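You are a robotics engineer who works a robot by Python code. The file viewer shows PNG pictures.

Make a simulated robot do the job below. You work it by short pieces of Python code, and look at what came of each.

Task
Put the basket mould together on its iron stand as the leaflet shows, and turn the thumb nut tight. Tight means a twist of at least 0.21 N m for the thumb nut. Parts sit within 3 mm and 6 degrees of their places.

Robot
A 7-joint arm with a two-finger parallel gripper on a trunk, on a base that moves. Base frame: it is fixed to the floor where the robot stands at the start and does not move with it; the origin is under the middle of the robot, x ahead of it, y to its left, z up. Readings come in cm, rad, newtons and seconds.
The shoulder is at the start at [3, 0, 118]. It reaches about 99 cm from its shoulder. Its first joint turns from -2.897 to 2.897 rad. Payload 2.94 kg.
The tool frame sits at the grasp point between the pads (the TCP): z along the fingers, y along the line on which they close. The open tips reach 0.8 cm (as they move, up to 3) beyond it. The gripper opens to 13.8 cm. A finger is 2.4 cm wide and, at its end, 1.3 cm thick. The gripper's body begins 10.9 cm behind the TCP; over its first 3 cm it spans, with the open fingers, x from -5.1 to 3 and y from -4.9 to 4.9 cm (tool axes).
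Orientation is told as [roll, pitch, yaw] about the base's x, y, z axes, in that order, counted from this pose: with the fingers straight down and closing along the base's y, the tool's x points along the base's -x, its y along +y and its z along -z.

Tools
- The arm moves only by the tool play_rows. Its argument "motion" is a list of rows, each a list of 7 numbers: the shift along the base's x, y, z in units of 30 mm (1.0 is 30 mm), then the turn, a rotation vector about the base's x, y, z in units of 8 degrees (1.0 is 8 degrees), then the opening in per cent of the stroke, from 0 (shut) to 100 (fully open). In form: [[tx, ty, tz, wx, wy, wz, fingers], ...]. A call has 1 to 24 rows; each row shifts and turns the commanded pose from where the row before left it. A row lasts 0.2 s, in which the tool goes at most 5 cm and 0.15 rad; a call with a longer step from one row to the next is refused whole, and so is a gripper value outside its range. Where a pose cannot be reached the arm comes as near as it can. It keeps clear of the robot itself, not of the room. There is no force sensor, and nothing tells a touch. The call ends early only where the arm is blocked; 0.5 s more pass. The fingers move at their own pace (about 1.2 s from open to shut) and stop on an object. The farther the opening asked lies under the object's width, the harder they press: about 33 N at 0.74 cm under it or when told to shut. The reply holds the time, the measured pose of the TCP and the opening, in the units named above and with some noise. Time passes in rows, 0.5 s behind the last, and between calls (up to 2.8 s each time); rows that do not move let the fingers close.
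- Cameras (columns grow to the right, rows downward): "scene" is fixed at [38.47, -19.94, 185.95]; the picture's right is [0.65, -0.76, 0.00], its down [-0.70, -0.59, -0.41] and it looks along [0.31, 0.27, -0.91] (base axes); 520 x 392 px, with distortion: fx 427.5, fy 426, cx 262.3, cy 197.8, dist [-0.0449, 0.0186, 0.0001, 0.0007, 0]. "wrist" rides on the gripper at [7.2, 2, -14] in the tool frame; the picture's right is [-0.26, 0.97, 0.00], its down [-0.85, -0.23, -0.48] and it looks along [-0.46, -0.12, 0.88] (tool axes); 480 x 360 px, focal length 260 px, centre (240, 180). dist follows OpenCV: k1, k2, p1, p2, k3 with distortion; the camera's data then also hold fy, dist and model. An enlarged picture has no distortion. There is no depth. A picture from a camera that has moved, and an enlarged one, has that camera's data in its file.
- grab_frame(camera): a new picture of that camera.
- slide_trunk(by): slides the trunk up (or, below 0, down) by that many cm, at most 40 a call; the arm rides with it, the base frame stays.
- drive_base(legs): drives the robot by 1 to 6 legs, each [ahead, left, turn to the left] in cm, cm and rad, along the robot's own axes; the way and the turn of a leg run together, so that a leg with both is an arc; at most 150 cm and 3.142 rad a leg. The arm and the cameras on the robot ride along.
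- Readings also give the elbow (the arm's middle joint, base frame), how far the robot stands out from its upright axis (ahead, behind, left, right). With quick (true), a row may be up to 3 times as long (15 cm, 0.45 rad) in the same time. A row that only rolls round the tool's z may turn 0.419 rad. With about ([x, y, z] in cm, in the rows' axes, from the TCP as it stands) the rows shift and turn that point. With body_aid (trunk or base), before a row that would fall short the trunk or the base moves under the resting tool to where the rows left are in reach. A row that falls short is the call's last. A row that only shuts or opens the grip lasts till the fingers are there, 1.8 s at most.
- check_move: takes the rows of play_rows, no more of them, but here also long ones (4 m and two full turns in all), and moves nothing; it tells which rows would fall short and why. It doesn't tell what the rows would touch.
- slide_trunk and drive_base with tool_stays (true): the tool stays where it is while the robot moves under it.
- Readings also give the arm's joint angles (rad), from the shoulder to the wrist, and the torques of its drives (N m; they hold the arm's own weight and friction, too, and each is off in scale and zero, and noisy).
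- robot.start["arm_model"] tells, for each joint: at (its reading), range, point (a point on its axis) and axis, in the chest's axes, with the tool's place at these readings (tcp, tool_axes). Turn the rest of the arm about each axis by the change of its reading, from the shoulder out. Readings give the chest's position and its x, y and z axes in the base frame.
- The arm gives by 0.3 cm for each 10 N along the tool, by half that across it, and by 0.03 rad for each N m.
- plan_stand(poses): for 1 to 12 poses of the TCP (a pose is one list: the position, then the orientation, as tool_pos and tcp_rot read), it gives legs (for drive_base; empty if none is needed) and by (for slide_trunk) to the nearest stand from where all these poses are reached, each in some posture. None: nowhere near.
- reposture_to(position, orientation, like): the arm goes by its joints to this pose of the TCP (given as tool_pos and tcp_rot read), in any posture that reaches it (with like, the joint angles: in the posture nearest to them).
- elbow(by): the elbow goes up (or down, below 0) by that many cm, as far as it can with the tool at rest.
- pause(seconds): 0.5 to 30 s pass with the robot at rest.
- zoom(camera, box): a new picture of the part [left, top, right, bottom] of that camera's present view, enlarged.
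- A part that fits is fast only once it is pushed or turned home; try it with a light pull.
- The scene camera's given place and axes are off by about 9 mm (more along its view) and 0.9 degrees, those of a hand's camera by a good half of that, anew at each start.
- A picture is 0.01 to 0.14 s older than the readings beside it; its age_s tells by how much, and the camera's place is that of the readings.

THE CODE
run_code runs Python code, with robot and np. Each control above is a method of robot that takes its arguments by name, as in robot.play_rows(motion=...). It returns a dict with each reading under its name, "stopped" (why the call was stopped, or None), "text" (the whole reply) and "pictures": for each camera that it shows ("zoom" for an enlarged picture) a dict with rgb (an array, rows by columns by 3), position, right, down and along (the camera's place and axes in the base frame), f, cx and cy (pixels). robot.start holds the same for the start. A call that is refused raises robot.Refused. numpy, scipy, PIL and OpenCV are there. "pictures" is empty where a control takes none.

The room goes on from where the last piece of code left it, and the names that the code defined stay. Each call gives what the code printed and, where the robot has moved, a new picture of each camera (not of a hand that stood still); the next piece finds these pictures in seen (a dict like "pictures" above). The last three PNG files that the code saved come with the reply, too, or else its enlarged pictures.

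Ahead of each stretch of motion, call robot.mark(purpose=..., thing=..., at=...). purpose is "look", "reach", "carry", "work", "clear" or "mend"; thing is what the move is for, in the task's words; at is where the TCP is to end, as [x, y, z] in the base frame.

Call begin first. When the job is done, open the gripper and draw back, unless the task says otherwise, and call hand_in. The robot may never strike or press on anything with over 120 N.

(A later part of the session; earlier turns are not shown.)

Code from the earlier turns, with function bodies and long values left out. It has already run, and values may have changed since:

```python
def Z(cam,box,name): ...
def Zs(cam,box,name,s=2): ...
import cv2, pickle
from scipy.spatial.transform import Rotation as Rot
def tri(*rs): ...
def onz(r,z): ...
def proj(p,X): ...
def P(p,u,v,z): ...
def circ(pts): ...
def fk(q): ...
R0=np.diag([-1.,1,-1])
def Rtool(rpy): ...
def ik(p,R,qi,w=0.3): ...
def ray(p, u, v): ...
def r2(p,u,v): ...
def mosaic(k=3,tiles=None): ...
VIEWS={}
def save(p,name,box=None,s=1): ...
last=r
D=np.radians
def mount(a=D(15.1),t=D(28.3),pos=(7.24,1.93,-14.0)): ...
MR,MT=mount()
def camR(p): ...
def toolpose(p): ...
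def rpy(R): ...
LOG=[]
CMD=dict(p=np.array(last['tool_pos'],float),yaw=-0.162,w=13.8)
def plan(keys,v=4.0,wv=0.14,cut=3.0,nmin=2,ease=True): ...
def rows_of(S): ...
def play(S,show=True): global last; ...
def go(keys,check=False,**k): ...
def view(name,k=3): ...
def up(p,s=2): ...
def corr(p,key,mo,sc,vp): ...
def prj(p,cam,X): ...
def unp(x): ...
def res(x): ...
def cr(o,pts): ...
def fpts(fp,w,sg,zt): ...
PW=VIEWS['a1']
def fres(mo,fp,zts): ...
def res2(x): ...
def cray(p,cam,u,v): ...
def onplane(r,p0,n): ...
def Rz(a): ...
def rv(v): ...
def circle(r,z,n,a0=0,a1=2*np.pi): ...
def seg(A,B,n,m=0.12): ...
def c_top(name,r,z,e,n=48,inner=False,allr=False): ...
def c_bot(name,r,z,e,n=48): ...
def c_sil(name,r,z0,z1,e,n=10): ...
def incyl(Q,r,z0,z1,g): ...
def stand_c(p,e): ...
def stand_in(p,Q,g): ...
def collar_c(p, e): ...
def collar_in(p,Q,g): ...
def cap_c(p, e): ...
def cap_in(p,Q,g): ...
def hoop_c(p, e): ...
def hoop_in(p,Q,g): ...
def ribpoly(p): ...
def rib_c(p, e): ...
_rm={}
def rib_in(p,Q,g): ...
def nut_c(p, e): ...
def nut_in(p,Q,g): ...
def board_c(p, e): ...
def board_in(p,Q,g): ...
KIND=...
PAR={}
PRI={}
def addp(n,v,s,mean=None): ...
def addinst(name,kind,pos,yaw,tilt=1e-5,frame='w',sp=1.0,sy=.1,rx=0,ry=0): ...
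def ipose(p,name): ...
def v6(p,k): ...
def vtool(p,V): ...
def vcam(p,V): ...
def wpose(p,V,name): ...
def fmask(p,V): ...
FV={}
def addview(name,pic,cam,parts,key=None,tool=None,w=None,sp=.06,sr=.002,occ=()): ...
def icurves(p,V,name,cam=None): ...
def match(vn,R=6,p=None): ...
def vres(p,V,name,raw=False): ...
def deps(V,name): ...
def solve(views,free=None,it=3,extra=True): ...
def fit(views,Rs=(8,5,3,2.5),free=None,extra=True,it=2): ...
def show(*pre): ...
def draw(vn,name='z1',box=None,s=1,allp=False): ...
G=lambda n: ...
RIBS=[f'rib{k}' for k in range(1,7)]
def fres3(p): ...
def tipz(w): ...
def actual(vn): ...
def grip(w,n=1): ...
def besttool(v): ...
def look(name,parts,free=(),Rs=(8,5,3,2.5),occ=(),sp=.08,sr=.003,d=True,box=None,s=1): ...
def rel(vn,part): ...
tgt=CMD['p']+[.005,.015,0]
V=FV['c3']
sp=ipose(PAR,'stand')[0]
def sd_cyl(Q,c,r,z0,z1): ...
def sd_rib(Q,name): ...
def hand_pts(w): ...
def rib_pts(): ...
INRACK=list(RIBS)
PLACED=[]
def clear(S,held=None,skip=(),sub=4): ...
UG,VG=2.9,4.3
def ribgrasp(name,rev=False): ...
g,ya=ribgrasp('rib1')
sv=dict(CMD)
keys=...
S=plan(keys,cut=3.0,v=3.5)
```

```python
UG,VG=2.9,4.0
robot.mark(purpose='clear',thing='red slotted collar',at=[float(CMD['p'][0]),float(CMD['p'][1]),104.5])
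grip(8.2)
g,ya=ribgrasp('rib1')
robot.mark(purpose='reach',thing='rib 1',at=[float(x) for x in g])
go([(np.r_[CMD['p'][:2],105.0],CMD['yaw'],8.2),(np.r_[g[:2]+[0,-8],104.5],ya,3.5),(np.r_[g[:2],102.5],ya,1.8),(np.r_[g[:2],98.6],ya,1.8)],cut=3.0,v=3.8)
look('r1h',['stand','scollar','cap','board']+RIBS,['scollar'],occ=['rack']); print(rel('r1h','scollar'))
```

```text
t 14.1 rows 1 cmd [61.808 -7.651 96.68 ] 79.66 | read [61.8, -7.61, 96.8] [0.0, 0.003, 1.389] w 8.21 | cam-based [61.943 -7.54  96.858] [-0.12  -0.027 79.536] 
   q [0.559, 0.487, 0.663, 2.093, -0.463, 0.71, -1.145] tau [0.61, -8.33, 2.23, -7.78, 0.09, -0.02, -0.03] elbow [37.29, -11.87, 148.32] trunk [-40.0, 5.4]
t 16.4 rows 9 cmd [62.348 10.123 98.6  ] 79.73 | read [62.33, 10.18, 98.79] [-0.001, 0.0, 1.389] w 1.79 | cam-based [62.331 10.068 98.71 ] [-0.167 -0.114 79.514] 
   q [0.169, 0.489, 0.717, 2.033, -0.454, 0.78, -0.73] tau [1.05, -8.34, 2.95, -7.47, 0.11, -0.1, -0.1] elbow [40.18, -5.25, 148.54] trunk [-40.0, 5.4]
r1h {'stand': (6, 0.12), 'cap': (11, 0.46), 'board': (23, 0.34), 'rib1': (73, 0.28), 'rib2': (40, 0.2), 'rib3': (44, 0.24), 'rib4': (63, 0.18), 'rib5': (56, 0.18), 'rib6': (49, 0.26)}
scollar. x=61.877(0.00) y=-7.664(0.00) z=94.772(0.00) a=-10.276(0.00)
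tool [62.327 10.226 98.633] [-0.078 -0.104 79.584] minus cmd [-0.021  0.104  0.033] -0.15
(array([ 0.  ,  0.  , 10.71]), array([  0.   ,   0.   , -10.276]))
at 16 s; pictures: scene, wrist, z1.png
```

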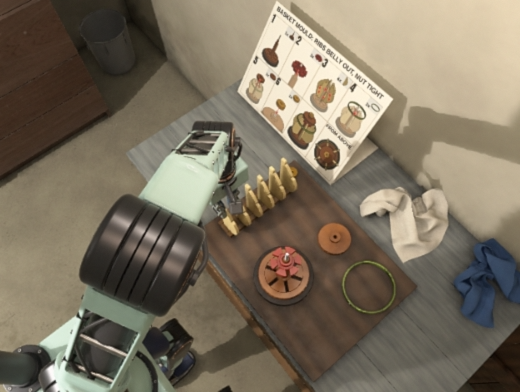

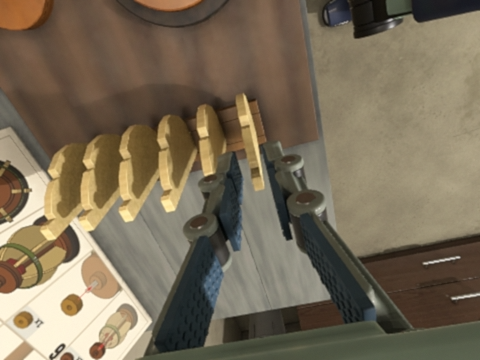

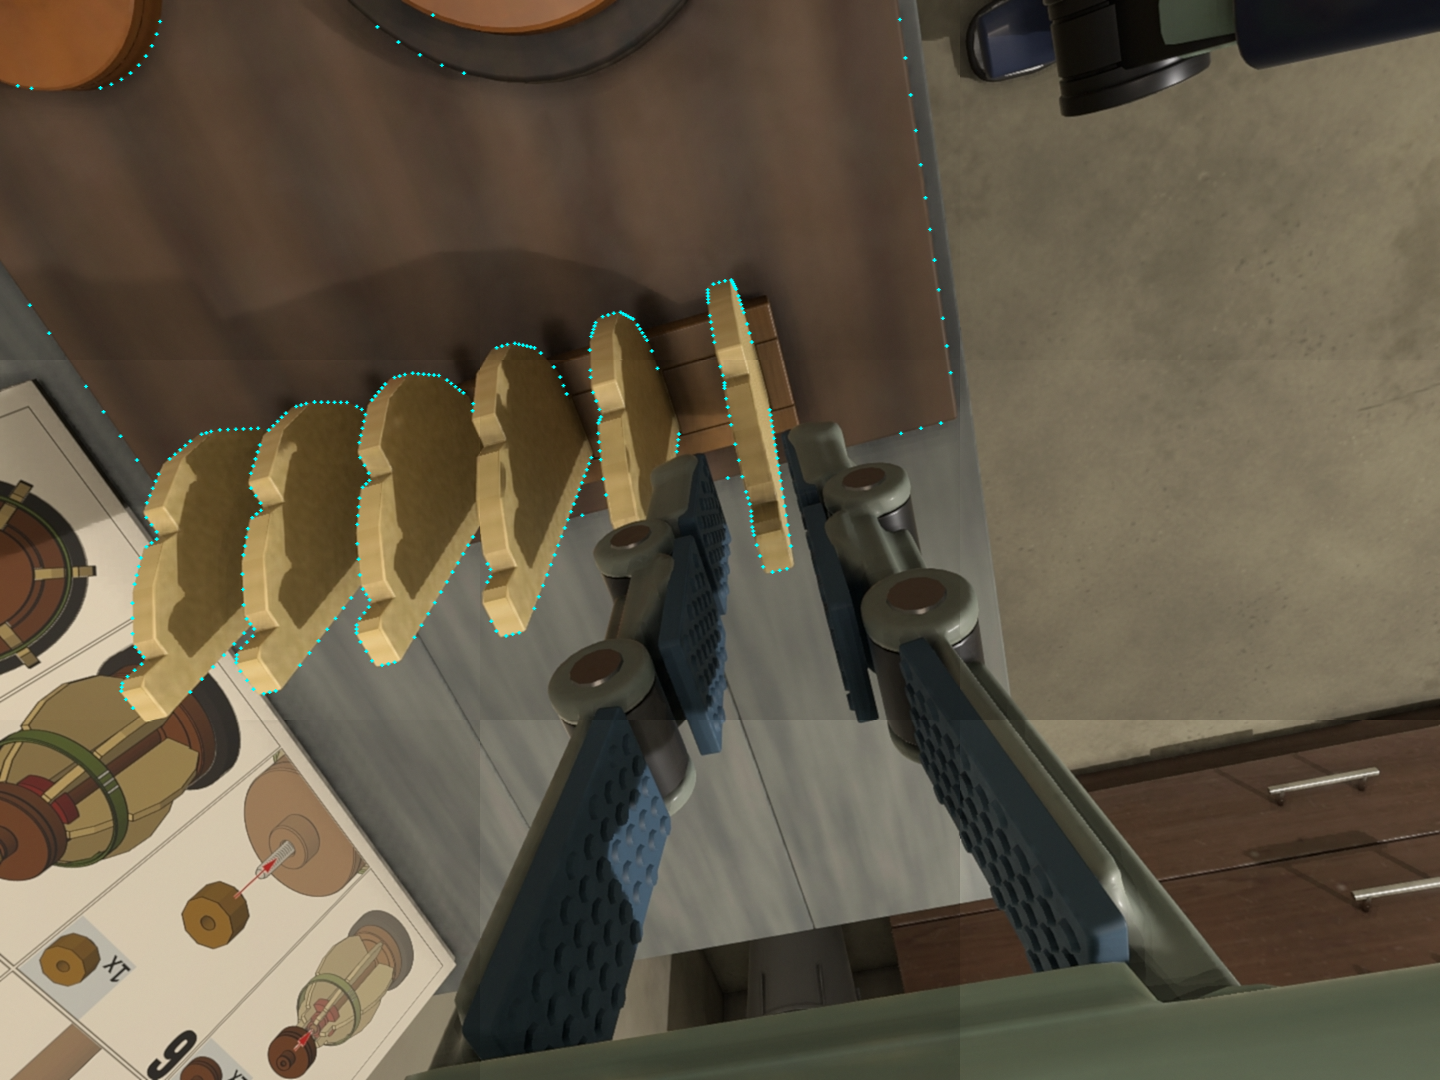

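```python
def sview(name,parts,box=[248,232,335,297],free=(),Rs=(5,3,2.5),out='z2',occ=(),tool=False,d=True):
    p=robot.zoom(camera='scene',box=box)['pictures']['zoom']
    V=addview(name,p,'scene',parts,occ=occ)
    if free: fit([name],Rs=Rs,free=[f+'.' for f in free],extra=False); show(*[f+'.' for f in free])
    else: fit([name],Rs=(3,),free=['none'],extra=False) if False else match(name,3)
    if d: draw(name,out,s=2)
def pin(u,v):
    mo=v6(PAR,'mo'); cam=(MT+mo[:3],rv(mo[3:])@MR); Y=onplane(cray(PW,cam,u,v),np.array([PAR['f_px'],0,0]),np.array([1.,0,0])); return Y[1],Y[2]+PAR['f_pz']
print('pins',pin(629.5,537.5),pin(865.5,479.5),tipz(1.8),'| g1',pin(521,562),pin(985,448),tipz(6.28))
addp('scollar.rx',0,D(.5)); addp('scollar.ry',0,D(.5))
sview('Sc',['stand','scollar'],free=['scollar'],box=[244,236,331,301]); print(ipose(PAR,'scollar')[0]-sp)
```

```text
pins (np.float64(-2.3258947323639436), np.float64(2.9760470516839264)) (np.float64(2.3225723085146854), np.float64(2.9350394013508123)) 2.834380858325929 | g1 (np.float64(-4.627984393236499), np.float64(3.0923081235626673)) (np.float64(4.553925921326216), np.float64(3.0020191976304376)) 2.9409090213535505
Sc {'stand': (198, 0.38), 'scollar': (108, 0.42)}
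scollar. x=61.793(0.02) y=-7.637(0.01) z=94.771(0.09) a=-10.157(0.14) rx=0.286(0.36) ry=-0.291(0.35)
[-0.084  0.027 10.709]
at 16 s; pictures: z2.png
```

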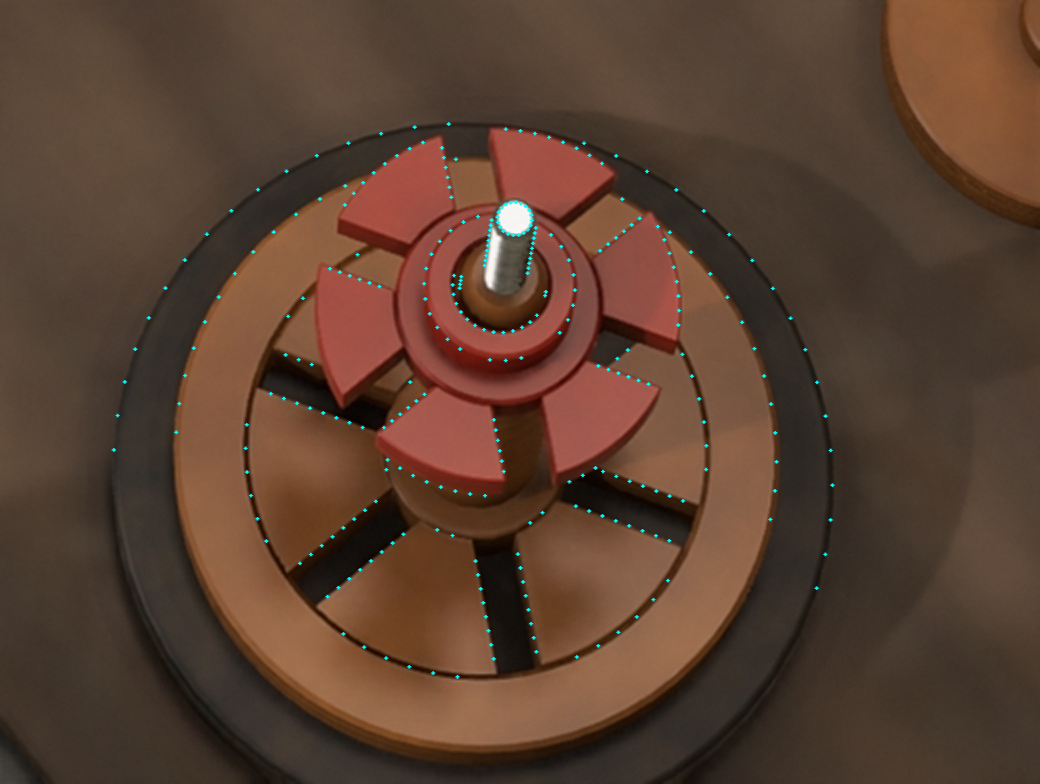

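```python
def tipz(w): return 3.08-(6.5-np.sqrt(6.5**2-(w/2-2.05)**2))
g,ya=ribgrasp('rib1'); off=np.array([-.02,.1,.03])
go([(g-off,ya+D(.1),1.8)],v=2.2); grip(0)
def pol(r,th,z): return np.array([sp[0]+r*np.cos(th),sp[1]+r*np.sin(th),z])
def heldpts(rev=False):
    P=rib_pts()-[UG,0,-VG+tipz(.6)]
    return P if rev else P@Rz(np.pi).T
def slotang(d): return PAR['stand.a']+np.round((D(d)-PAR['stand.a'])/(np.pi/3))*np.pi/3
ZPRE=sp[2]+.55+14.05-VG+tipz(.6); print(ZPRE,g)
th=slotang(230); ye=th-np.pi; g=CMD['p'].copy()
INRACK.remove('rib1')
keys=[(g+[0,0,5.5],CMD['yaw'],0),(pol(10.5,D(140),99),D(75),0),(pol(8.6,D(195),99),D(60),0),(pol(7.2,th,98.3),ye,0),(pol(3.78+UG,th,ZPRE),ye,0)]
S=plan(keys,cut=3,v=3.5); print(np.c_[S[:,:3],np.degrees(S[:,3])]); print(clear(S,heldpts()))
v=view('r1g'); save(v,'z1',(480,200,1100,800),1.6)
```

```text
t 17.6 rows 4 cmd [62.368 10.023 93.775] 79.83 | read [62.36, 10.14, 93.94] [-0.003, -0.002, 1.389] w 1.79 | cam-based [62.375 10.07  93.772] [-0.128 -0.218 79.607] 
   q [0.12, 0.586, 0.658, 2.053, -0.564, 0.684, -0.644] tau [0.56, -9.07, 2.49, -6.84, -0.01, -0.11, -0.02] elbow [43.06, -5.15, 146.21] trunk [-40.0, 5.4]
t 18.3 rows 1 cmd [62.368 10.023 93.775] 79.83 | read [62.36, 10.14, 93.93] [-0.001, -0.002, 1.39] w 0.81 | cam-based [62.368 10.059 93.762] [-0.147 -0.216 79.615] 
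   q [0.12, 0.586, 0.658, 2.054, -0.565, 0.682, -0.644] tau [0.5, -8.6, 2.66, -7.04, 0.08, -0.06, -0.01] elbow [43.06, -5.15, 146.21] trunk [-40.0, 5.4]
97.50178433905043 [62.348 10.123 93.805]
[[ 62.368  10.023  95.459  79.833]
 [ 61.881   9.399  98.605  79.558]
 [ 59.892   6.85   99.195  78.431]
 [ 57.821   4.197  99.129  77.259]
 [ 55.751   1.543  99.062  76.086]
 [ 54.162  -1.403  99.012  73.621]
 [ 53.721  -4.726  99.     68.629]
 [ 53.706  -8.09   98.984  62.901]
 [ 55.001 -11.125  98.726  56.05 ]
 [ 56.873 -12.744  98.261  50.842]
 [ 57.558 -12.76   97.502  49.724]]
[(0.0, 'rack'), (1.0, 'rack'), (3.2, 'rib2'), (4.0, 'rack'), (5.0, 'base'), (4.1, 'base'), (2.9, 'base'), (2.1, 'base'), (1.7, 'collar'), (0.8, 'collar'), (0.4, 'collar')]
at 18 s; pictures: scene, wrist, z1.png
```

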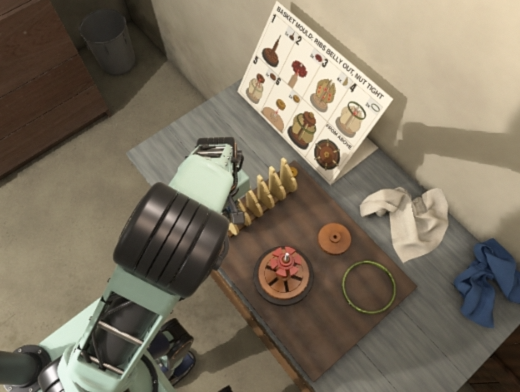

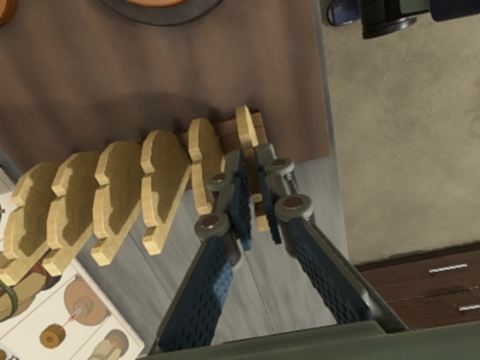

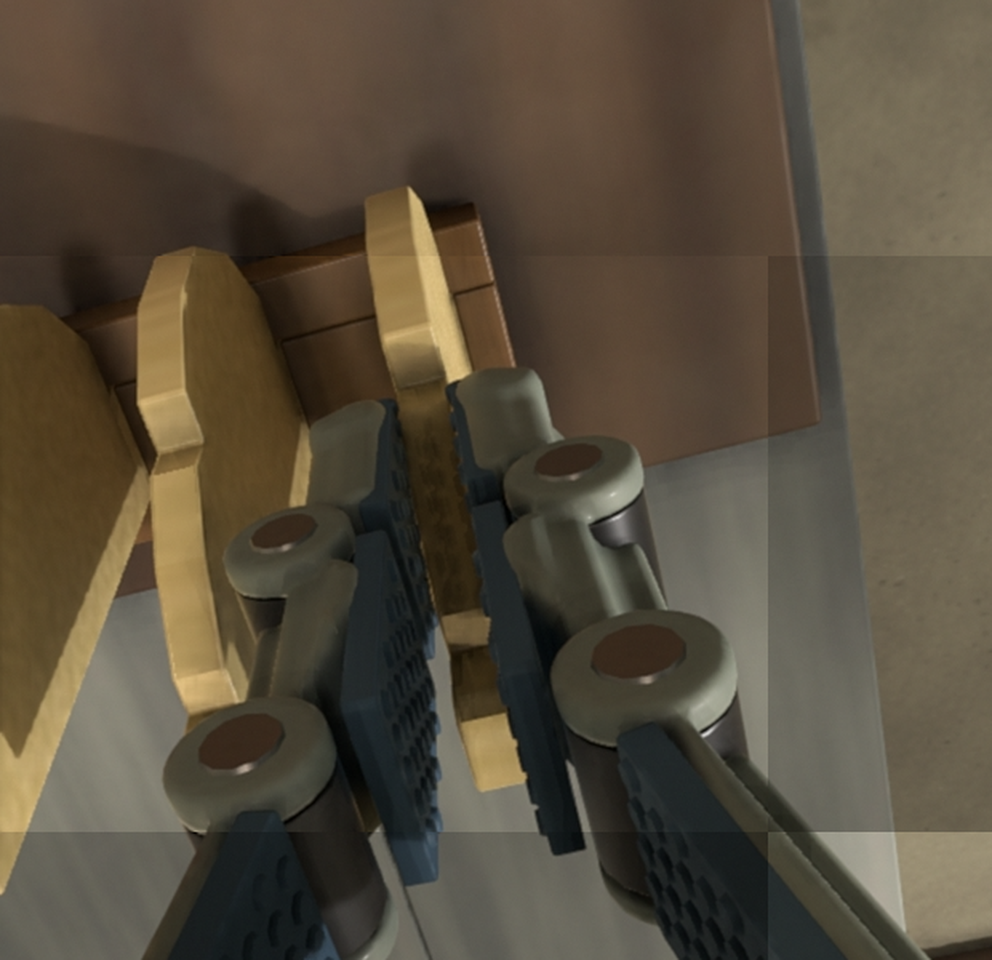

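```python
robot.mark(purpose='carry',thing='rib 1',at=[float(x) for x in pol(2.0+UG,th,95.5)])
keys=[(g+[0,0,5.8],CMD['yaw'],0),(pol(10.5,D(140),99.3),D(75),0),(pol(8.6,D(195),99),D(60),0),(pol(7.4,th,98.4),ye,0),(pol(3.85+UG,th,ZPRE),ye,0)]
go(keys,cut=2.8,v=3.3,check=True)
def addheld(n,rev=False):
    addinst(n,'rib',[-UG if rev else UG,0,VG-tipz(.6)],0 if rev else np.pi,tilt=D(.6),frame='t',sp=.2,sy=D(.6))
addheld('h1')
look('p1',['stand','scollar','h1','cap','hoop','board']+INRACK,['h1'],occ=['rack'])
def report(vn,h,th):
    t,R=wpose(PAR,FV[vn],h); Rs=Rz(th); c=ipose(PAR,'stand')[0]; f=lambda u,v:(t+R@[u,0,v]-c)@Rs
    o=dict(top=f(0,0),tab_in=f(0,PAR['b_h']),tab_out=f(2.6,PAR['b_h']),atcollar=f(0,-3.9))
    cc=(ipose(PAR,'scollar')[0]-c)@Rs; da=(PAR['scollar.a']-th+np.pi/6)%(np.pi/3)-np.pi/6
    print('(radial,tangential,height)',o,'| collar centre',cc,'mouth tang',round(cc[1]+3.36*da,3)); return o,cc[1]+3.36*da
report('p1','h1',th)
p=robot.zoom(camera='scene',box=[235,245,322,325])['pictures']['zoom']; save(p,'z2',s=2)
```

```text
t 21.2 rows 12 cmd [ 57.513 -12.813  97.502] 49.72 | read [57.42, -12.66, 97.67] [-0.001, -0.002, 0.871] w 0.81 | cam-based [ 57.499 -12.862  97.504] [-0.156 -0.147 49.811] 
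   q [0.651, 0.368, 0.564, 2.19, -0.319, 0.66, -0.895] tau [0.91, -7.67, 1.55, -7.52, 0.13, -0.07, -0.09] elbow [33.85, -11.18, 150.63] trunk [-40.0, 5.4]
p1 {'stand': (19, 0.47), 'scollar': (10, 0.82), 'h1': (37, 0.22), 'cap': (25, 0.23), 'hoop': (113, 0.35), 'board': (82, 0.55), 'rib5': (10, 0.26), 'rib6': (2, 0.4)}
h1. x=2.871(0.08) y=-0.008(0.02) z=1.171(0.16) a=180.284(0.11) rx=-0.526(0.08) ry=0.033(0.48)
tool [ 57.473 -12.838  97.527] [-0.181 -0.161 49.863] minus cmd [-0.04  -0.024  0.025] 0.14
(radial,tangential,height) {'top': array([ 3.927, -0.017, 14.644]), 'tab_in': array([ 3.88 , -0.102,  0.594]), 'tab_out': array([ 6.48 , -0.083,  0.585]), 'atcollar': array([ 3.914, -0.041, 10.744])} | collar centre [ 0.034 -0.081 10.709] mouth tang -0.074
at 21 s; pictures: scene, wrist, z1.png, z2.png
```

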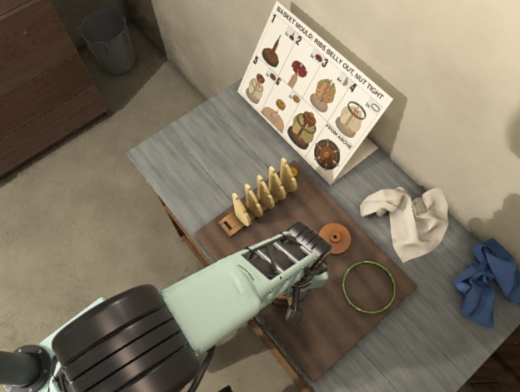

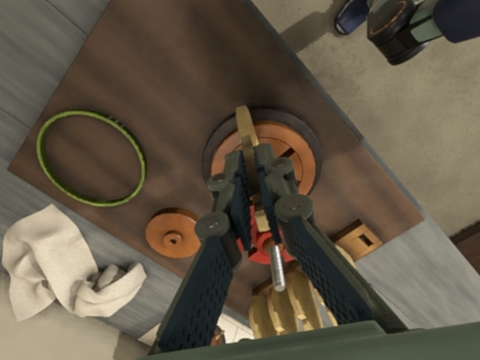

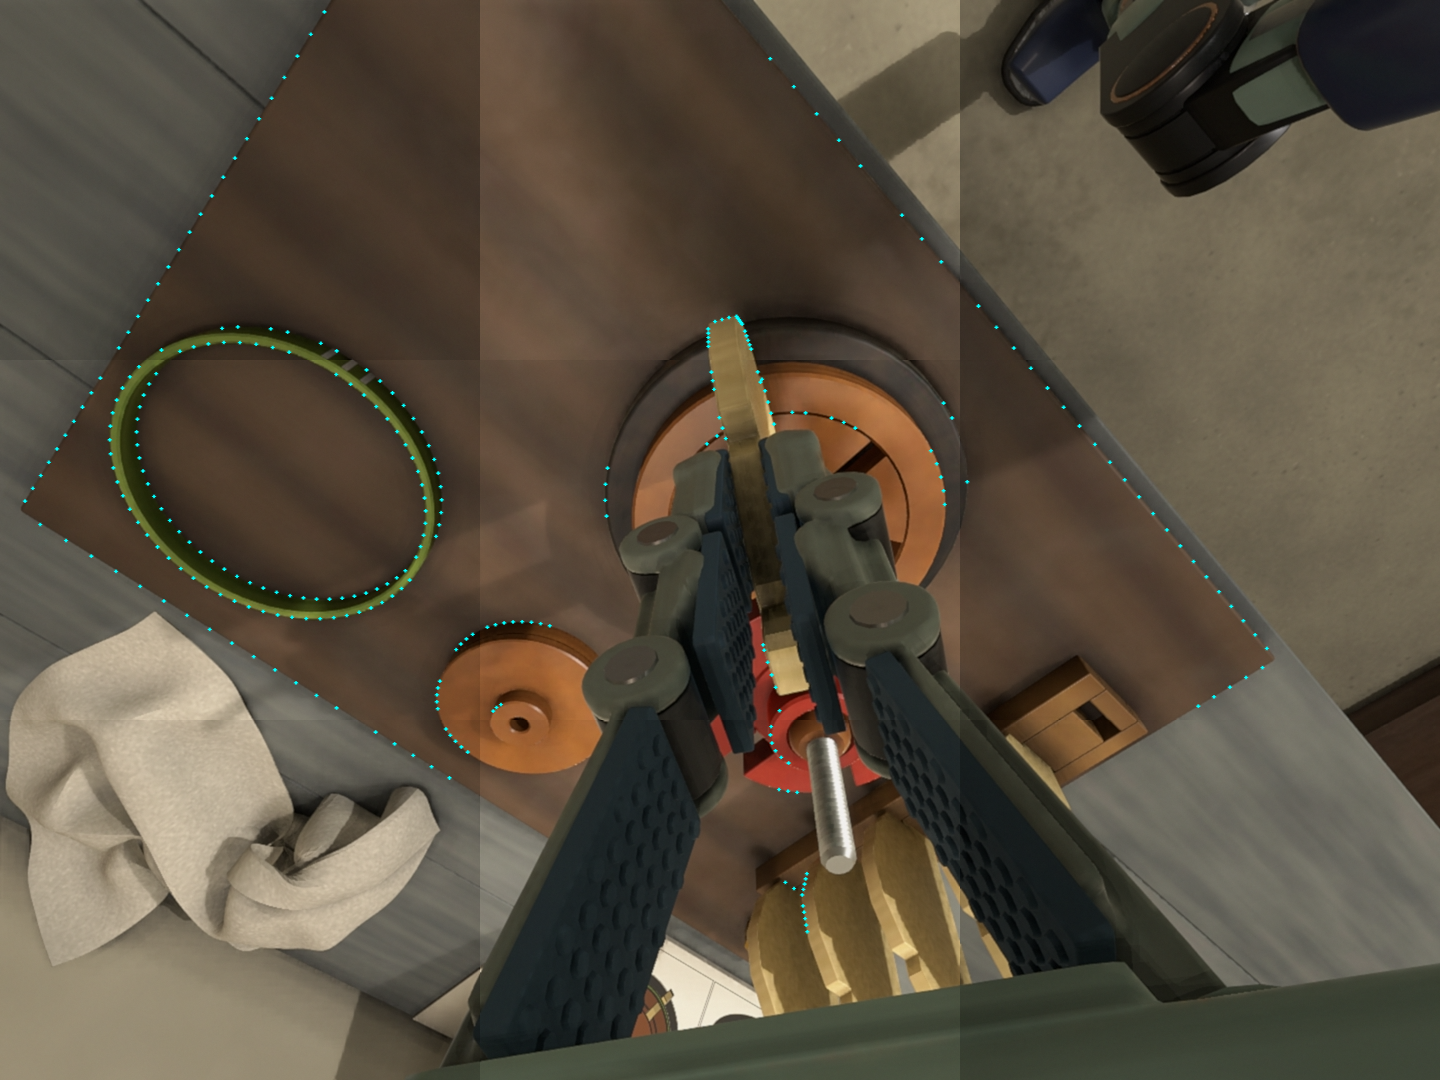

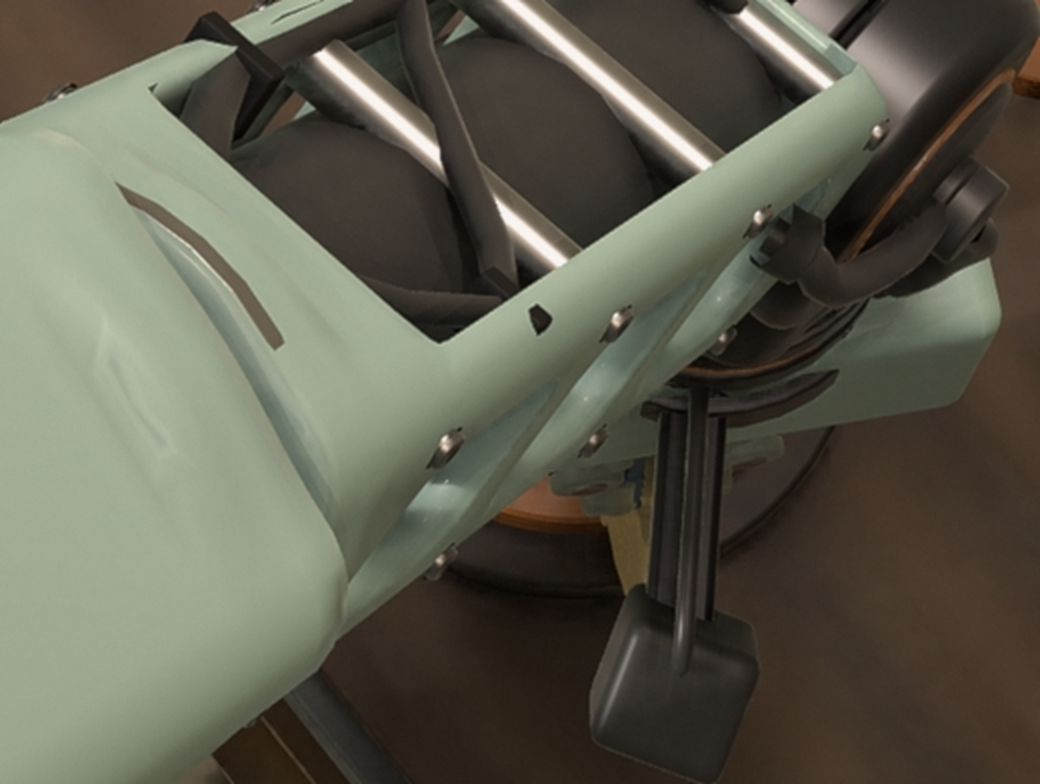

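```python
RMASK=[[(672,465),(722,448),(729,470),(750,590),(755,750),(735,755),(728,795),(700,830),(655,1000),(620,1080),(430,1080),(480,970),(592,730),(580,690),(600,650),(632,632),(630,575),(618,545),(640,518),(672,512)],
[(758,440),(808,427),(822,440),(824,470),(865,475),(884,500),(892,580),(925,590),(942,620),(950,670),(1110,860),(1240,985),(1440,960),(1440,1080),(1000,1000),(890,800),(860,775),(848,735),(818,735),(795,640),(772,540)],
[(400,1080),(1125,960),(1160,1000),(1440,960),(1440,1080)]]
fmask0=fmask
def fmask(p,V):
    if V['cam']=='wrist' and V['w']<1.0:
        m=np.zeros(V['pic']['rgb'].shape[:2],np.uint8)
        for q in RMASK: cv2.fillPoly(m,[np.array(q,np.int32)],1)
        return m
    return fmask0(p,V)
addview('r1g',VIEWS['r1g'],'wrist',['stand','h1','board']+INRACK,tool=(np.array([62.35,10.12,93.8]),Rtool([0,0,D(79.7)])),sp=.08,sr=.003,occ=['rack'])
fit(['r1g'],Rs=(6,3,2.5),free=['Tr1g.','h1.'],extra=False); show('h1.'); print(actual('r1g'))
t,R=wpose(PAR,FV['r1g'],'h1'); print('rib1 gripped in rack',t,np.degrees(Rot.from_matrix(R).as_euler('xyz')),'was',ipose(PAR,'rib1')[0])
fit(['p1'],Rs=(4,3,2.5),free=['Tp1.','h1.','scollar.'],extra=False); show('h1.','scollar.'); print(actual('p1')); report('p1','h1',th)
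draw('p1','z1',(580,290,1000,900),2.2); save(VIEWS['p1'],'z2',(660,300,860,500),5)
```

```text
r1g {'stand': (5, 0.18), 'h1': (46, 0.24), 'board': (19, 0.31), 'rib2': (33, 0.25), 'rib3': (65, 0.23), 'rib4': (58, 0.22), 'rib5': (52, 0.25), 'rib6': (44, 0.23)}
h1. x=2.938(0.07) y=0.004(0.01) z=1.103(0.09) a=180.483(0.15) rx=-0.534(0.08) ry=-0.330(0.41)
(array([62.38 , 10.12 , 93.825]), array([-0.116, -0.093, 79.642]))
rib1 gripped in rack [62.902 13.01  94.933] [ -0.417  -0.238 -99.874] was [62.865 12.976 94.962]
p1 {'stand': (90, 0.32), 'scollar': (23, 0.36), 'h1': (48, 0.29), 'cap': (63, 0.21), 'hoop': (113, 0.33), 'board': (98, 0.56), 'rib2': (7, 0.19), 'rib4': (20, 0.13), 'rib5': (31, 0.17), 'rib6': (24, 0.32)}
h1. x=2.899(0.07) y=-0.004(0.01) z=1.173(0.09) a=180.295(0.11) rx=-0.509(0.06) ry=-0.184(0.42)
scollar. x=61.855(0.05) y=-7.661(0.04) z=94.731(0.07) a=-9.685(0.38) rx=-0.001(0.38) ry=0.265(0.37)
(array([ 57.455, -12.837,  97.519]), array([-0.216, -0.18 , 49.865]))
(radial,tangential,height) {'top': array([ 3.911, -0.037, 14.639]), 'tab_in': array([ 3.912, -0.108,  0.589]), 'tab_out': array([ 6.512, -0.088,  0.59 ]), 'atcollar': array([ 3.911, -0.056, 10.739])} | collar centre [ 0.012 -0.018 10.669] mouth tang 0.016
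at 21 s; pictures: z1.png, z2.png
```

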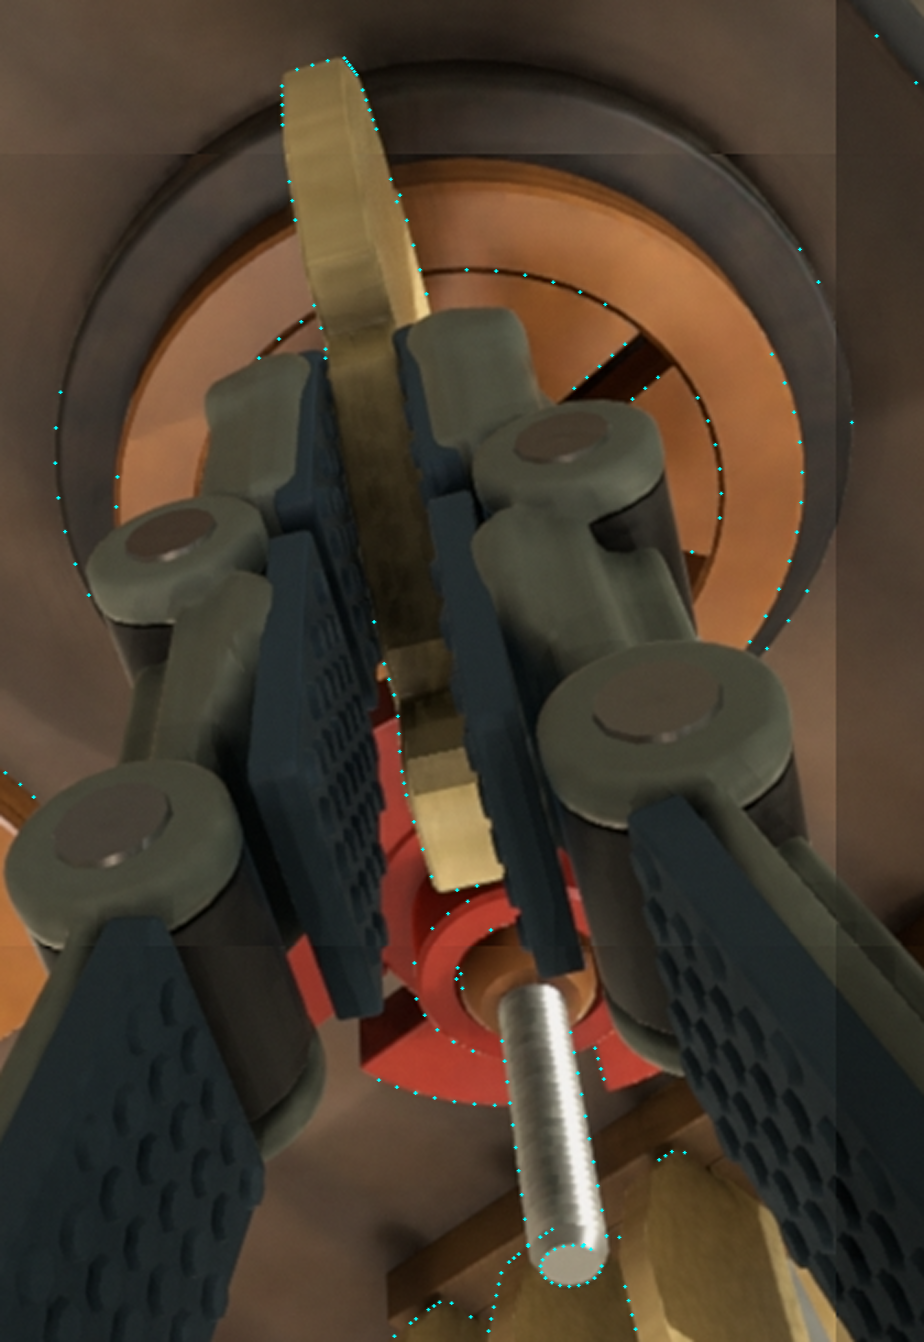

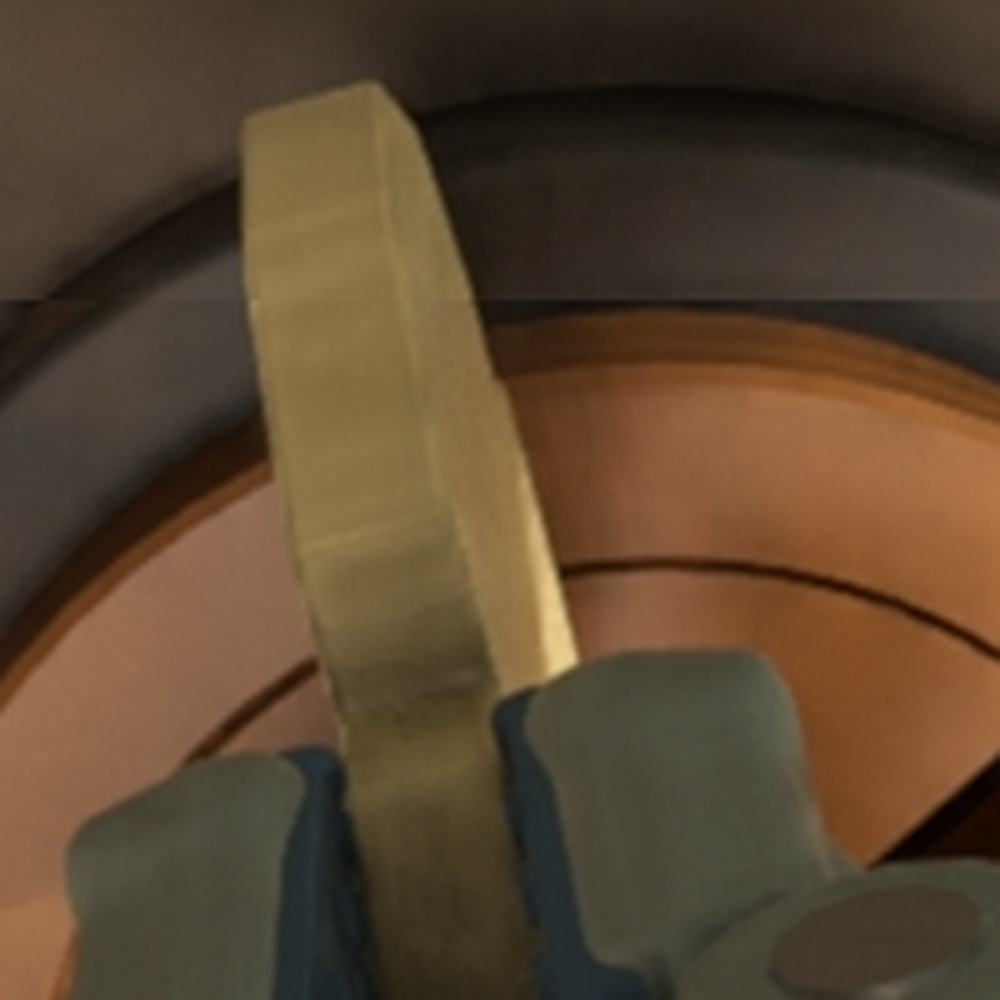

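```python
CMD['tilt']=np.zeros(2)
def cstate(): return np.r_[CMD['p'],CMD['yaw'],CMD['w'],CMD['tilt']]
def Rof(s): return rv([s[5],s[6],0])@Rz(s[3])@R0
def plan(keys,v=4.0,wv=0.14,cut=3.0,nmin=2,ease=True):
    K=[cstate()]
    for k in keys: K.append(np.r_[k[0],k[1],k[2],k[3] if len(k)>3 else K[-1][5:]])
    pts=[K[0]]
    for i in range(1,len(K)-1):
        a,b,c=K[i-1],K[i],K[i+1]; ct=cut[i-1] if np.ndim(cut) else cut
        la=np.linalg.norm((b-a)[:3])+1e-9; lc=np.linalg.norm((c-b)[:3])+1e-9
        A=b+(a-b)*min(.5,ct/la); C=b+(c-b)*min(.5,ct/lc)
        for s in np.linspace(0,1,15): pts.append((1-s)**2*A+2*s*(1-s)*b+s*s*C)
    pts.append(K[-1]); pts=np.array(pts); d=np.diff(pts,axis=0)
    e=np.maximum.reduce([np.linalg.norm(d[:,:3],axis=1)/v,abs(d[:,3])/wv,abs(d[:,4])/2.3])+1e-9
    s=np.r_[0,np.cumsum(e)]; L=s[-1]; n=max(nmin,int(np.ceil(L)))
    while True:
        wts=np.ones(n)
        if ease and n>=2: wts[0]=.5; wts[-1]=.35
        if ease and n>=4: wts[-2]=.75
        if L/wts.sum()<=1.0001: break
        n+=1
    ss=np.cumsum(wts)/wts.sum()*L
    return np.array([np.interp(ss,s,pts[:,j]) for j in range(7)]).T
def rows_of(S):
    prev=cstate(); rows=[]
    for s in S:
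        w=np.degrees(Rot.from_matrix(Rof(s)@Rof(prev).T).as_rotvec())/8
        rows.append([float(x) for x in np.r_[(s[:3]-prev[:3])/3,np.round(w,9),np.clip(s[4]/13.8*100,0,100)]]); prev=s
    return rows
def play(S,show=True):
    global last
    S=np.array(S)
    for i in range(0,len(S),24):
        part=S[i:i+24]; r=robot.play_rows(motion=rows_of(part)); last=r; s=part[-1]
        CMD.update(p=s[:3].copy(),yaw=s[3],w=s[4],tilt=s[5:].copy())
        LOG.append(dict(cmd=s.copy(),pos=r['tool_pos'],rot=r['tcp_rot'],q=r['joint angles'],tau=r['joint torques'],w=r['gripper_width']))
        if show: print('t',r['time_s'],'rows',len(part),'cmd',CMD['p'],round(np.degrees(CMD['yaw']),2),np.degrees(CMD['tilt']),'| read',r['tool_pos'],r['tcp_rot'],'w',r['gripper_width'],'\n   q',r['joint angles'],'tau',r['joint torques'],'trunk',r['trunk travel left (down, up)'])
        if r['stopped']: print('STOPPED',r['stopped'],r['text']); raise RuntimeError('stopped')
    return r
def grip(w,n=1): s=cstate(); s[4]=w; return play([s]*n)
def besttool(v):
    t,R=toolpose(v); Rc=Rof(cstate()); e=.25*Rot.from_matrix(R@Rc.T).as_rotvec()+.25*Rot.from_matrix(Rtool(last['tcp_rot'])@Rc.T).as_rotvec()
    return .5*CMD['p']+.25*t+.25*np.array(last['tool_pos']),rv(e)@Rc
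def clear(S,held=None,skip=(),sub=4,_c=clear):
    return _c(np.array(S)[:,:5],held,skip,sub)
def aim(vn,h,th,rad,hgt,tang=0,pitch=False):
    """command that puts the held rib upright in the slot plane, spine at radius rad, foot at height hgt"""
    t,R=wpose(PAR,FV[vn],h); tt,Rt=vtool(PAR,FV[vn]); Rs=Rz(th)
    e=Rot.from_matrix(Rs@R.T).as_rotvec()
    if not pitch: e-=Rs[:,1]*(e@Rs[:,1])
    foot=t+R@[0,0,PAR['b_h']]; want=sp+Rs@[rad,tang,hgt]
    new=want+rv(e)@(tt-foot)
    return CMD['p']+new-tt,CMD['yaw']+e[2],CMD['w'],CMD['tilt']+e[:2]
t,R=wpose(PAR,FV['p1'],'h1'); cam=vcam(PAR,FV['p1'])
for s in (1,-1):
    print((tri(cray(VIEWS['p1'],cam,759.5,375.7),(t+R@[2.6,s*.39,0],R[:,2]))[0]-t)@R)
PRI['h1.x']=(2.9,.03); PRI['h1.z']=(94.962-93.825,.03); PRI['h1.ry']=(0,D(.15))
fit(['p1'],Rs=(2.5,),free=['Tp1.','h1.'],extra=False); show('h1.'); report('p1','h1',th)
k1=aim('p1','h1',th,3.3,.5,-.04); k2=aim('p1','h1',th,2.02,.35,-.02); print(k1,k2)
go([k1,k2],v=.8,cut=.3)
look('q1',['stand','scollar','h1','cap','hoop','board']+INRACK,['h1'],occ=['rack'],box=(580,290,1000,900),s=2); report('q1','h1',th)
```

```text
[  2.547   0.026 -14.088]
[  2.603  -0.372 -13.727]
p1 {'stand': (90, 0.32), 'scollar': (23, 0.36), 'h1': (48, 0.3), 'cap': (63, 0.2), 'hoop': (113, 0.33), 'board': (98, 0.56), 'rib2': (7, 0.19), 'rib4': (20, 0.13), 'rib5': (31, 0.17), 'rib6': (24, 0.32)}
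h1. x=2.900(0.02) y=-0.005(0.01) z=1.162(0.02) a=180.308(0.11) rx=-0.518(0.05) ry=-0.139(0.11)
(radial,tangential,height) {'top': array([ 3.909, -0.035, 14.628]), 'tab_in': array([ 3.9  , -0.109,  0.578]), 'tab_out': array([ 6.5  , -0.089,  0.577]), 'atcollar': array([ 3.907, -0.056, 10.728])} | collar centre [ 0.012 -0.018 10.669] mouth tang 0.016
(array([ 57.885, -12.342,  97.424]), np.float64(0.8600300995688712), np.float64(0.0), array([-0.003, -0.004])) (array([ 58.727, -11.379,  97.274]), np.float64(0.8600300995688712), np.float64(0.0), array([-0.003, -0.004]))
t 22.5 rows 4 cmd [ 58.727 -11.379  97.274] 49.28 [-0.195 -0.23 ] | read [58.72, -11.36, 97.34] [-0.002, 0.0, 0.863] w 0.81 
   q [0.616, 0.398, 0.579, 2.166, -0.351, 0.667, -0.817] tau [0.81, -7.88, 1.86, -7.29, 0.08, -0.08, -0.11] trunk [-40.0, 5.4]
q1 {'stand': (105, 0.33), 'scollar': (8, 0.12), 'h1': (49, 0.18), 'cap': (80, 0.26), 'hoop': (116, 0.31), 'board': (88, 0.38), 'rib2': (16, 0.24), 'rib4': (22, 0.16), 'rib5': (37, 0.25), 'rib6': (30, 0.39)}
h1. x=2.895(0.02) y=-0.017(0.01) z=1.151(0.02) a=180.257(0.11) rx=-0.541(0.05) ry=-0.110(0.11)
tool [ 58.714 -11.447  97.292] [-0.226 -0.209 49.365] minus cmd [-0.013 -0.068  0.018] 0.09
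(radial,tangential,height) {'top': array([ 2.04 ,  0.063, 14.392]), 'tab_in': array([ 2.016, -0.014,  0.342]), 'tab_out': array([ 4.616, -0.018,  0.338]), 'atcollar': array([ 2.033,  0.042, 10.492])} | collar centre [ 0.012 -0.018 10.669] mouth tang 0.016
at 22 s; pictures: scene, wrist, z1.png
```

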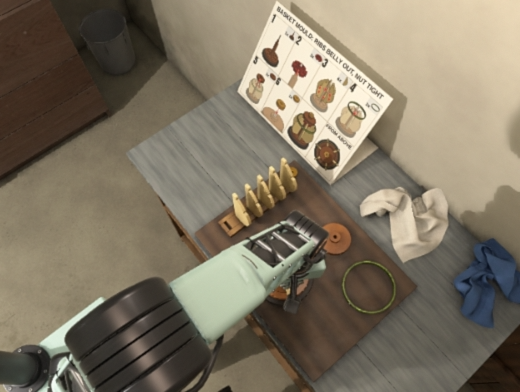

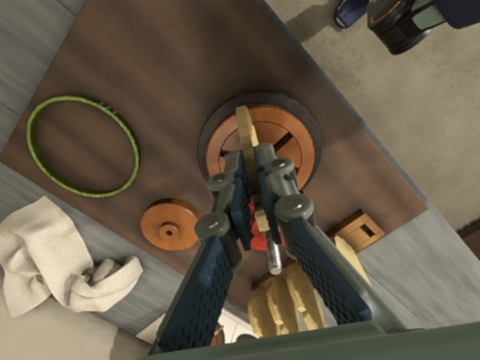

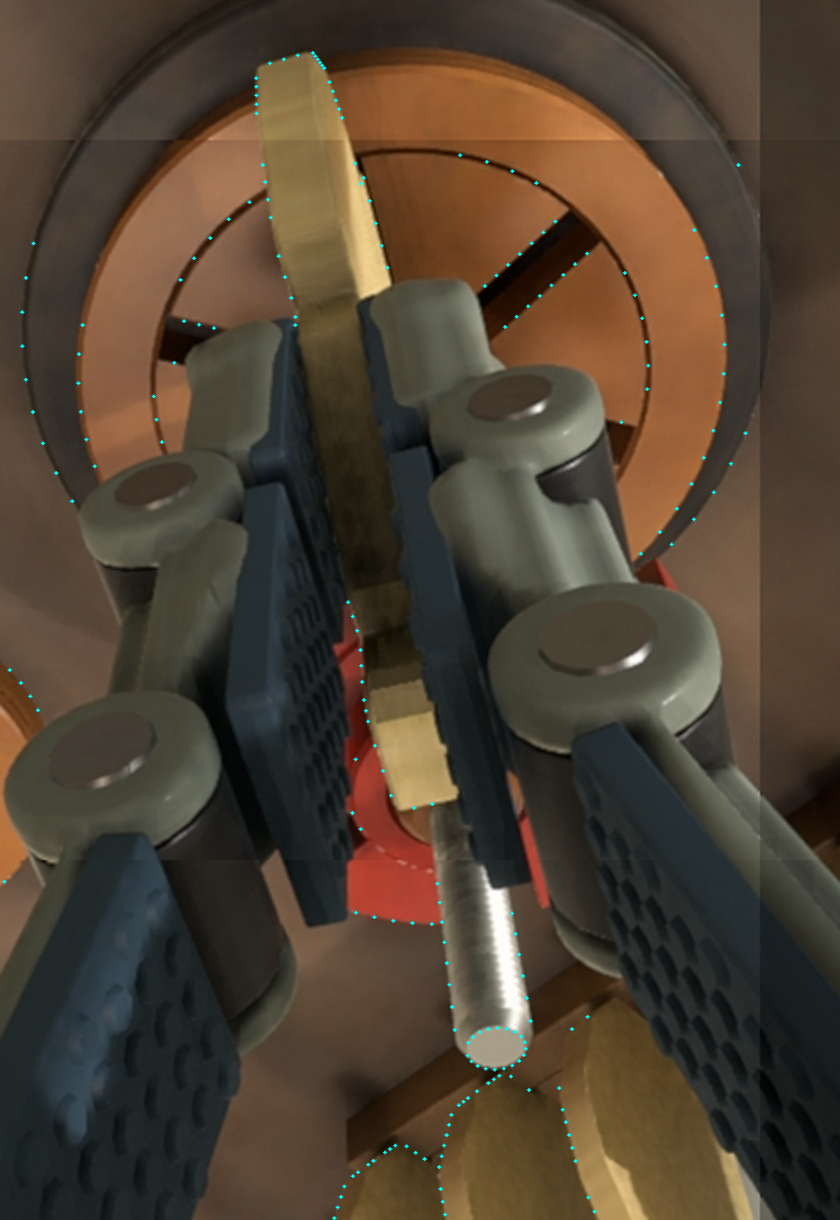

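```python
go([(CMD['p']+[0,0,-1.0]+Rz(th)@[-.01,0,0],CMD['yaw'],0)],v=.5)
look('q2',['stand','scollar','h1','cap','hoop','board']+INRACK,['h1'],occ=['rack'],box=(580,250,1000,900),s=2,Rs=(14,8,4,2.5),sp=.15); report('q2','h1',th)
```

```text
t 23.4 rows 4 cmd [ 58.734 -11.371  96.274] 49.28 [-0.195 -0.23 ] | read [58.71, -11.47, 96.46] [-0.002, 0.001, 0.864] w 0.81 
   q [0.6, 0.419, 0.564, 2.169, -0.372, 0.644, -0.799] tau [0.41, -7.72, 1.36, -7.27, -0.01, -0.05, -0.02] trunk [-40.0, 5.4]
q2 {'stand': (113, 0.36), 'scollar': (17, 1.11), 'h1': (43, 0.22), 'cap': (71, 0.26), 'hoop': (116, 0.27), 'board': (89, 0.37), 'rib2': (11, 0.2), 'rib4': (23, 0.12), 'rib5': (28, 0.19), 'rib6': (26, 0.39)}
h1. x=2.900(0.02) y=-0.010(0.01) z=1.160(0.02) a=180.331(0.16) rx=-0.531(0.08) ry=-0.142(0.11)
tool [ 58.761 -11.419  96.331] [-0.223 -0.235 49.4  ] minus cmd [ 0.027 -0.048  0.057] 0.12
(radial,tangential,height) {'top': array([ 1.985,  0.072, 13.441]), 'tab_in': array([ 1.962, -0.003, -0.609]), 'tab_out': array([ 4.562, -0.003, -0.613]), 'atcollar': array([1.979, 0.051, 9.541])} | collar centre [ 0.012 -0.018 10.669] mouth tang 0.016
at 23 s; pictures: scene, wrist, z1.png
```

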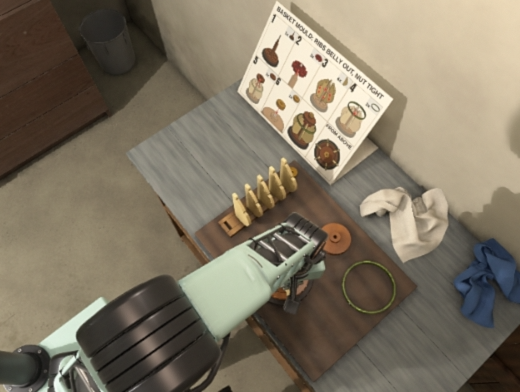

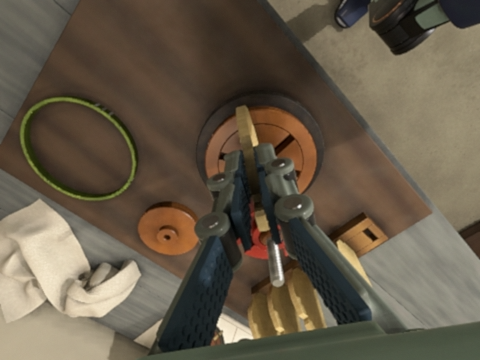

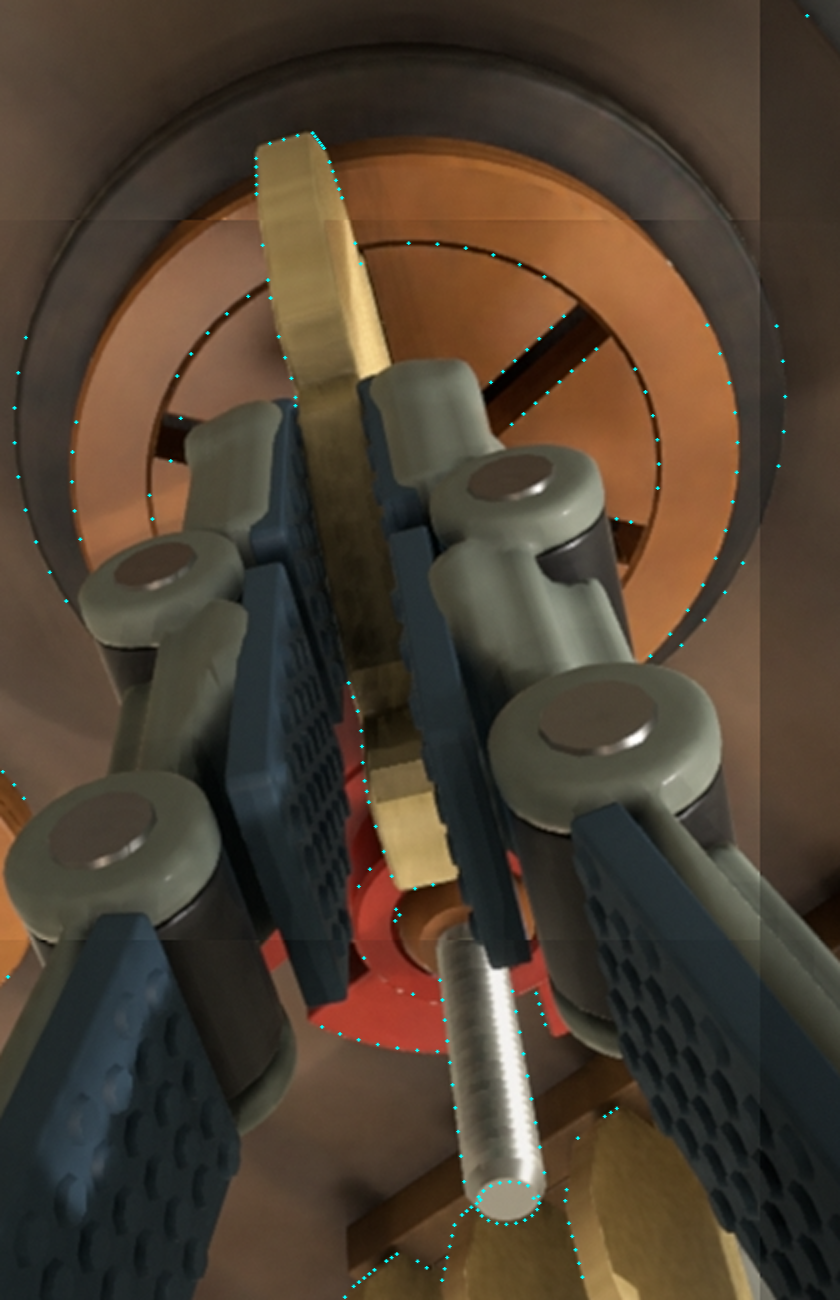

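```python
go([(CMD['p']+[0,0,-1.08]+Rz(th)@[.06,0,0],CMD['yaw'],0)],v=.5)
look('q3',['stand','scollar','h1','cap','hoop','board']+INRACK,['h1'],occ=['rack'],box=(580,250,1000,900),s=2,Rs=(14,8,4,2.5),sp=.2); report('q3','h1',th)
```

```text
t 24.4 rows 4 cmd [ 58.695 -11.417  95.194] 49.28 [-0.195 -0.23 ] | read [58.71, -11.4, 95.61] [-0.003, -0.004, 0.863] w 0.81 
   q [0.588, 0.44, 0.548, 2.178, -0.389, 0.614, -0.785] tau [0.14, -6.43, 0.87, -5.29, -0.13, 0.05, 0.01] trunk [-40.0, 5.4]
q3 {'stand': (113, 0.36), 'scollar': (21, 0.92), 'h1': (43, 0.27), 'cap': (64, 0.26), 'hoop': (115, 0.33), 'board': (87, 0.45), 'rib2': (14, 0.21), 'rib4': (23, 0.13), 'rib5': (22, 0.2), 'rib6': (23, 0.36)}
h1. x=2.899(0.02) y=-0.012(0.01) z=1.159(0.02) a=180.343(0.15) rx=-0.538(0.07) ry=-0.137(0.11)
tool [ 58.698 -11.41   95.37 ] [-0.274 -0.446 49.367] minus cmd [0.003 0.007 0.176] 0.09
(radial,tangential,height) {'top': array([ 2.023,  0.021, 12.49 ]), 'tab_in': array([ 1.948, -0.044, -1.56 ]), 'tab_out': array([ 4.548, -0.044, -1.574]), 'atcollar': array([2.002, 0.003, 8.59 ])} | collar centre [ 0.012 -0.018 10.669] mouth tang 0.016
at 24 s; pictures: scene, wrist, z1.png
```

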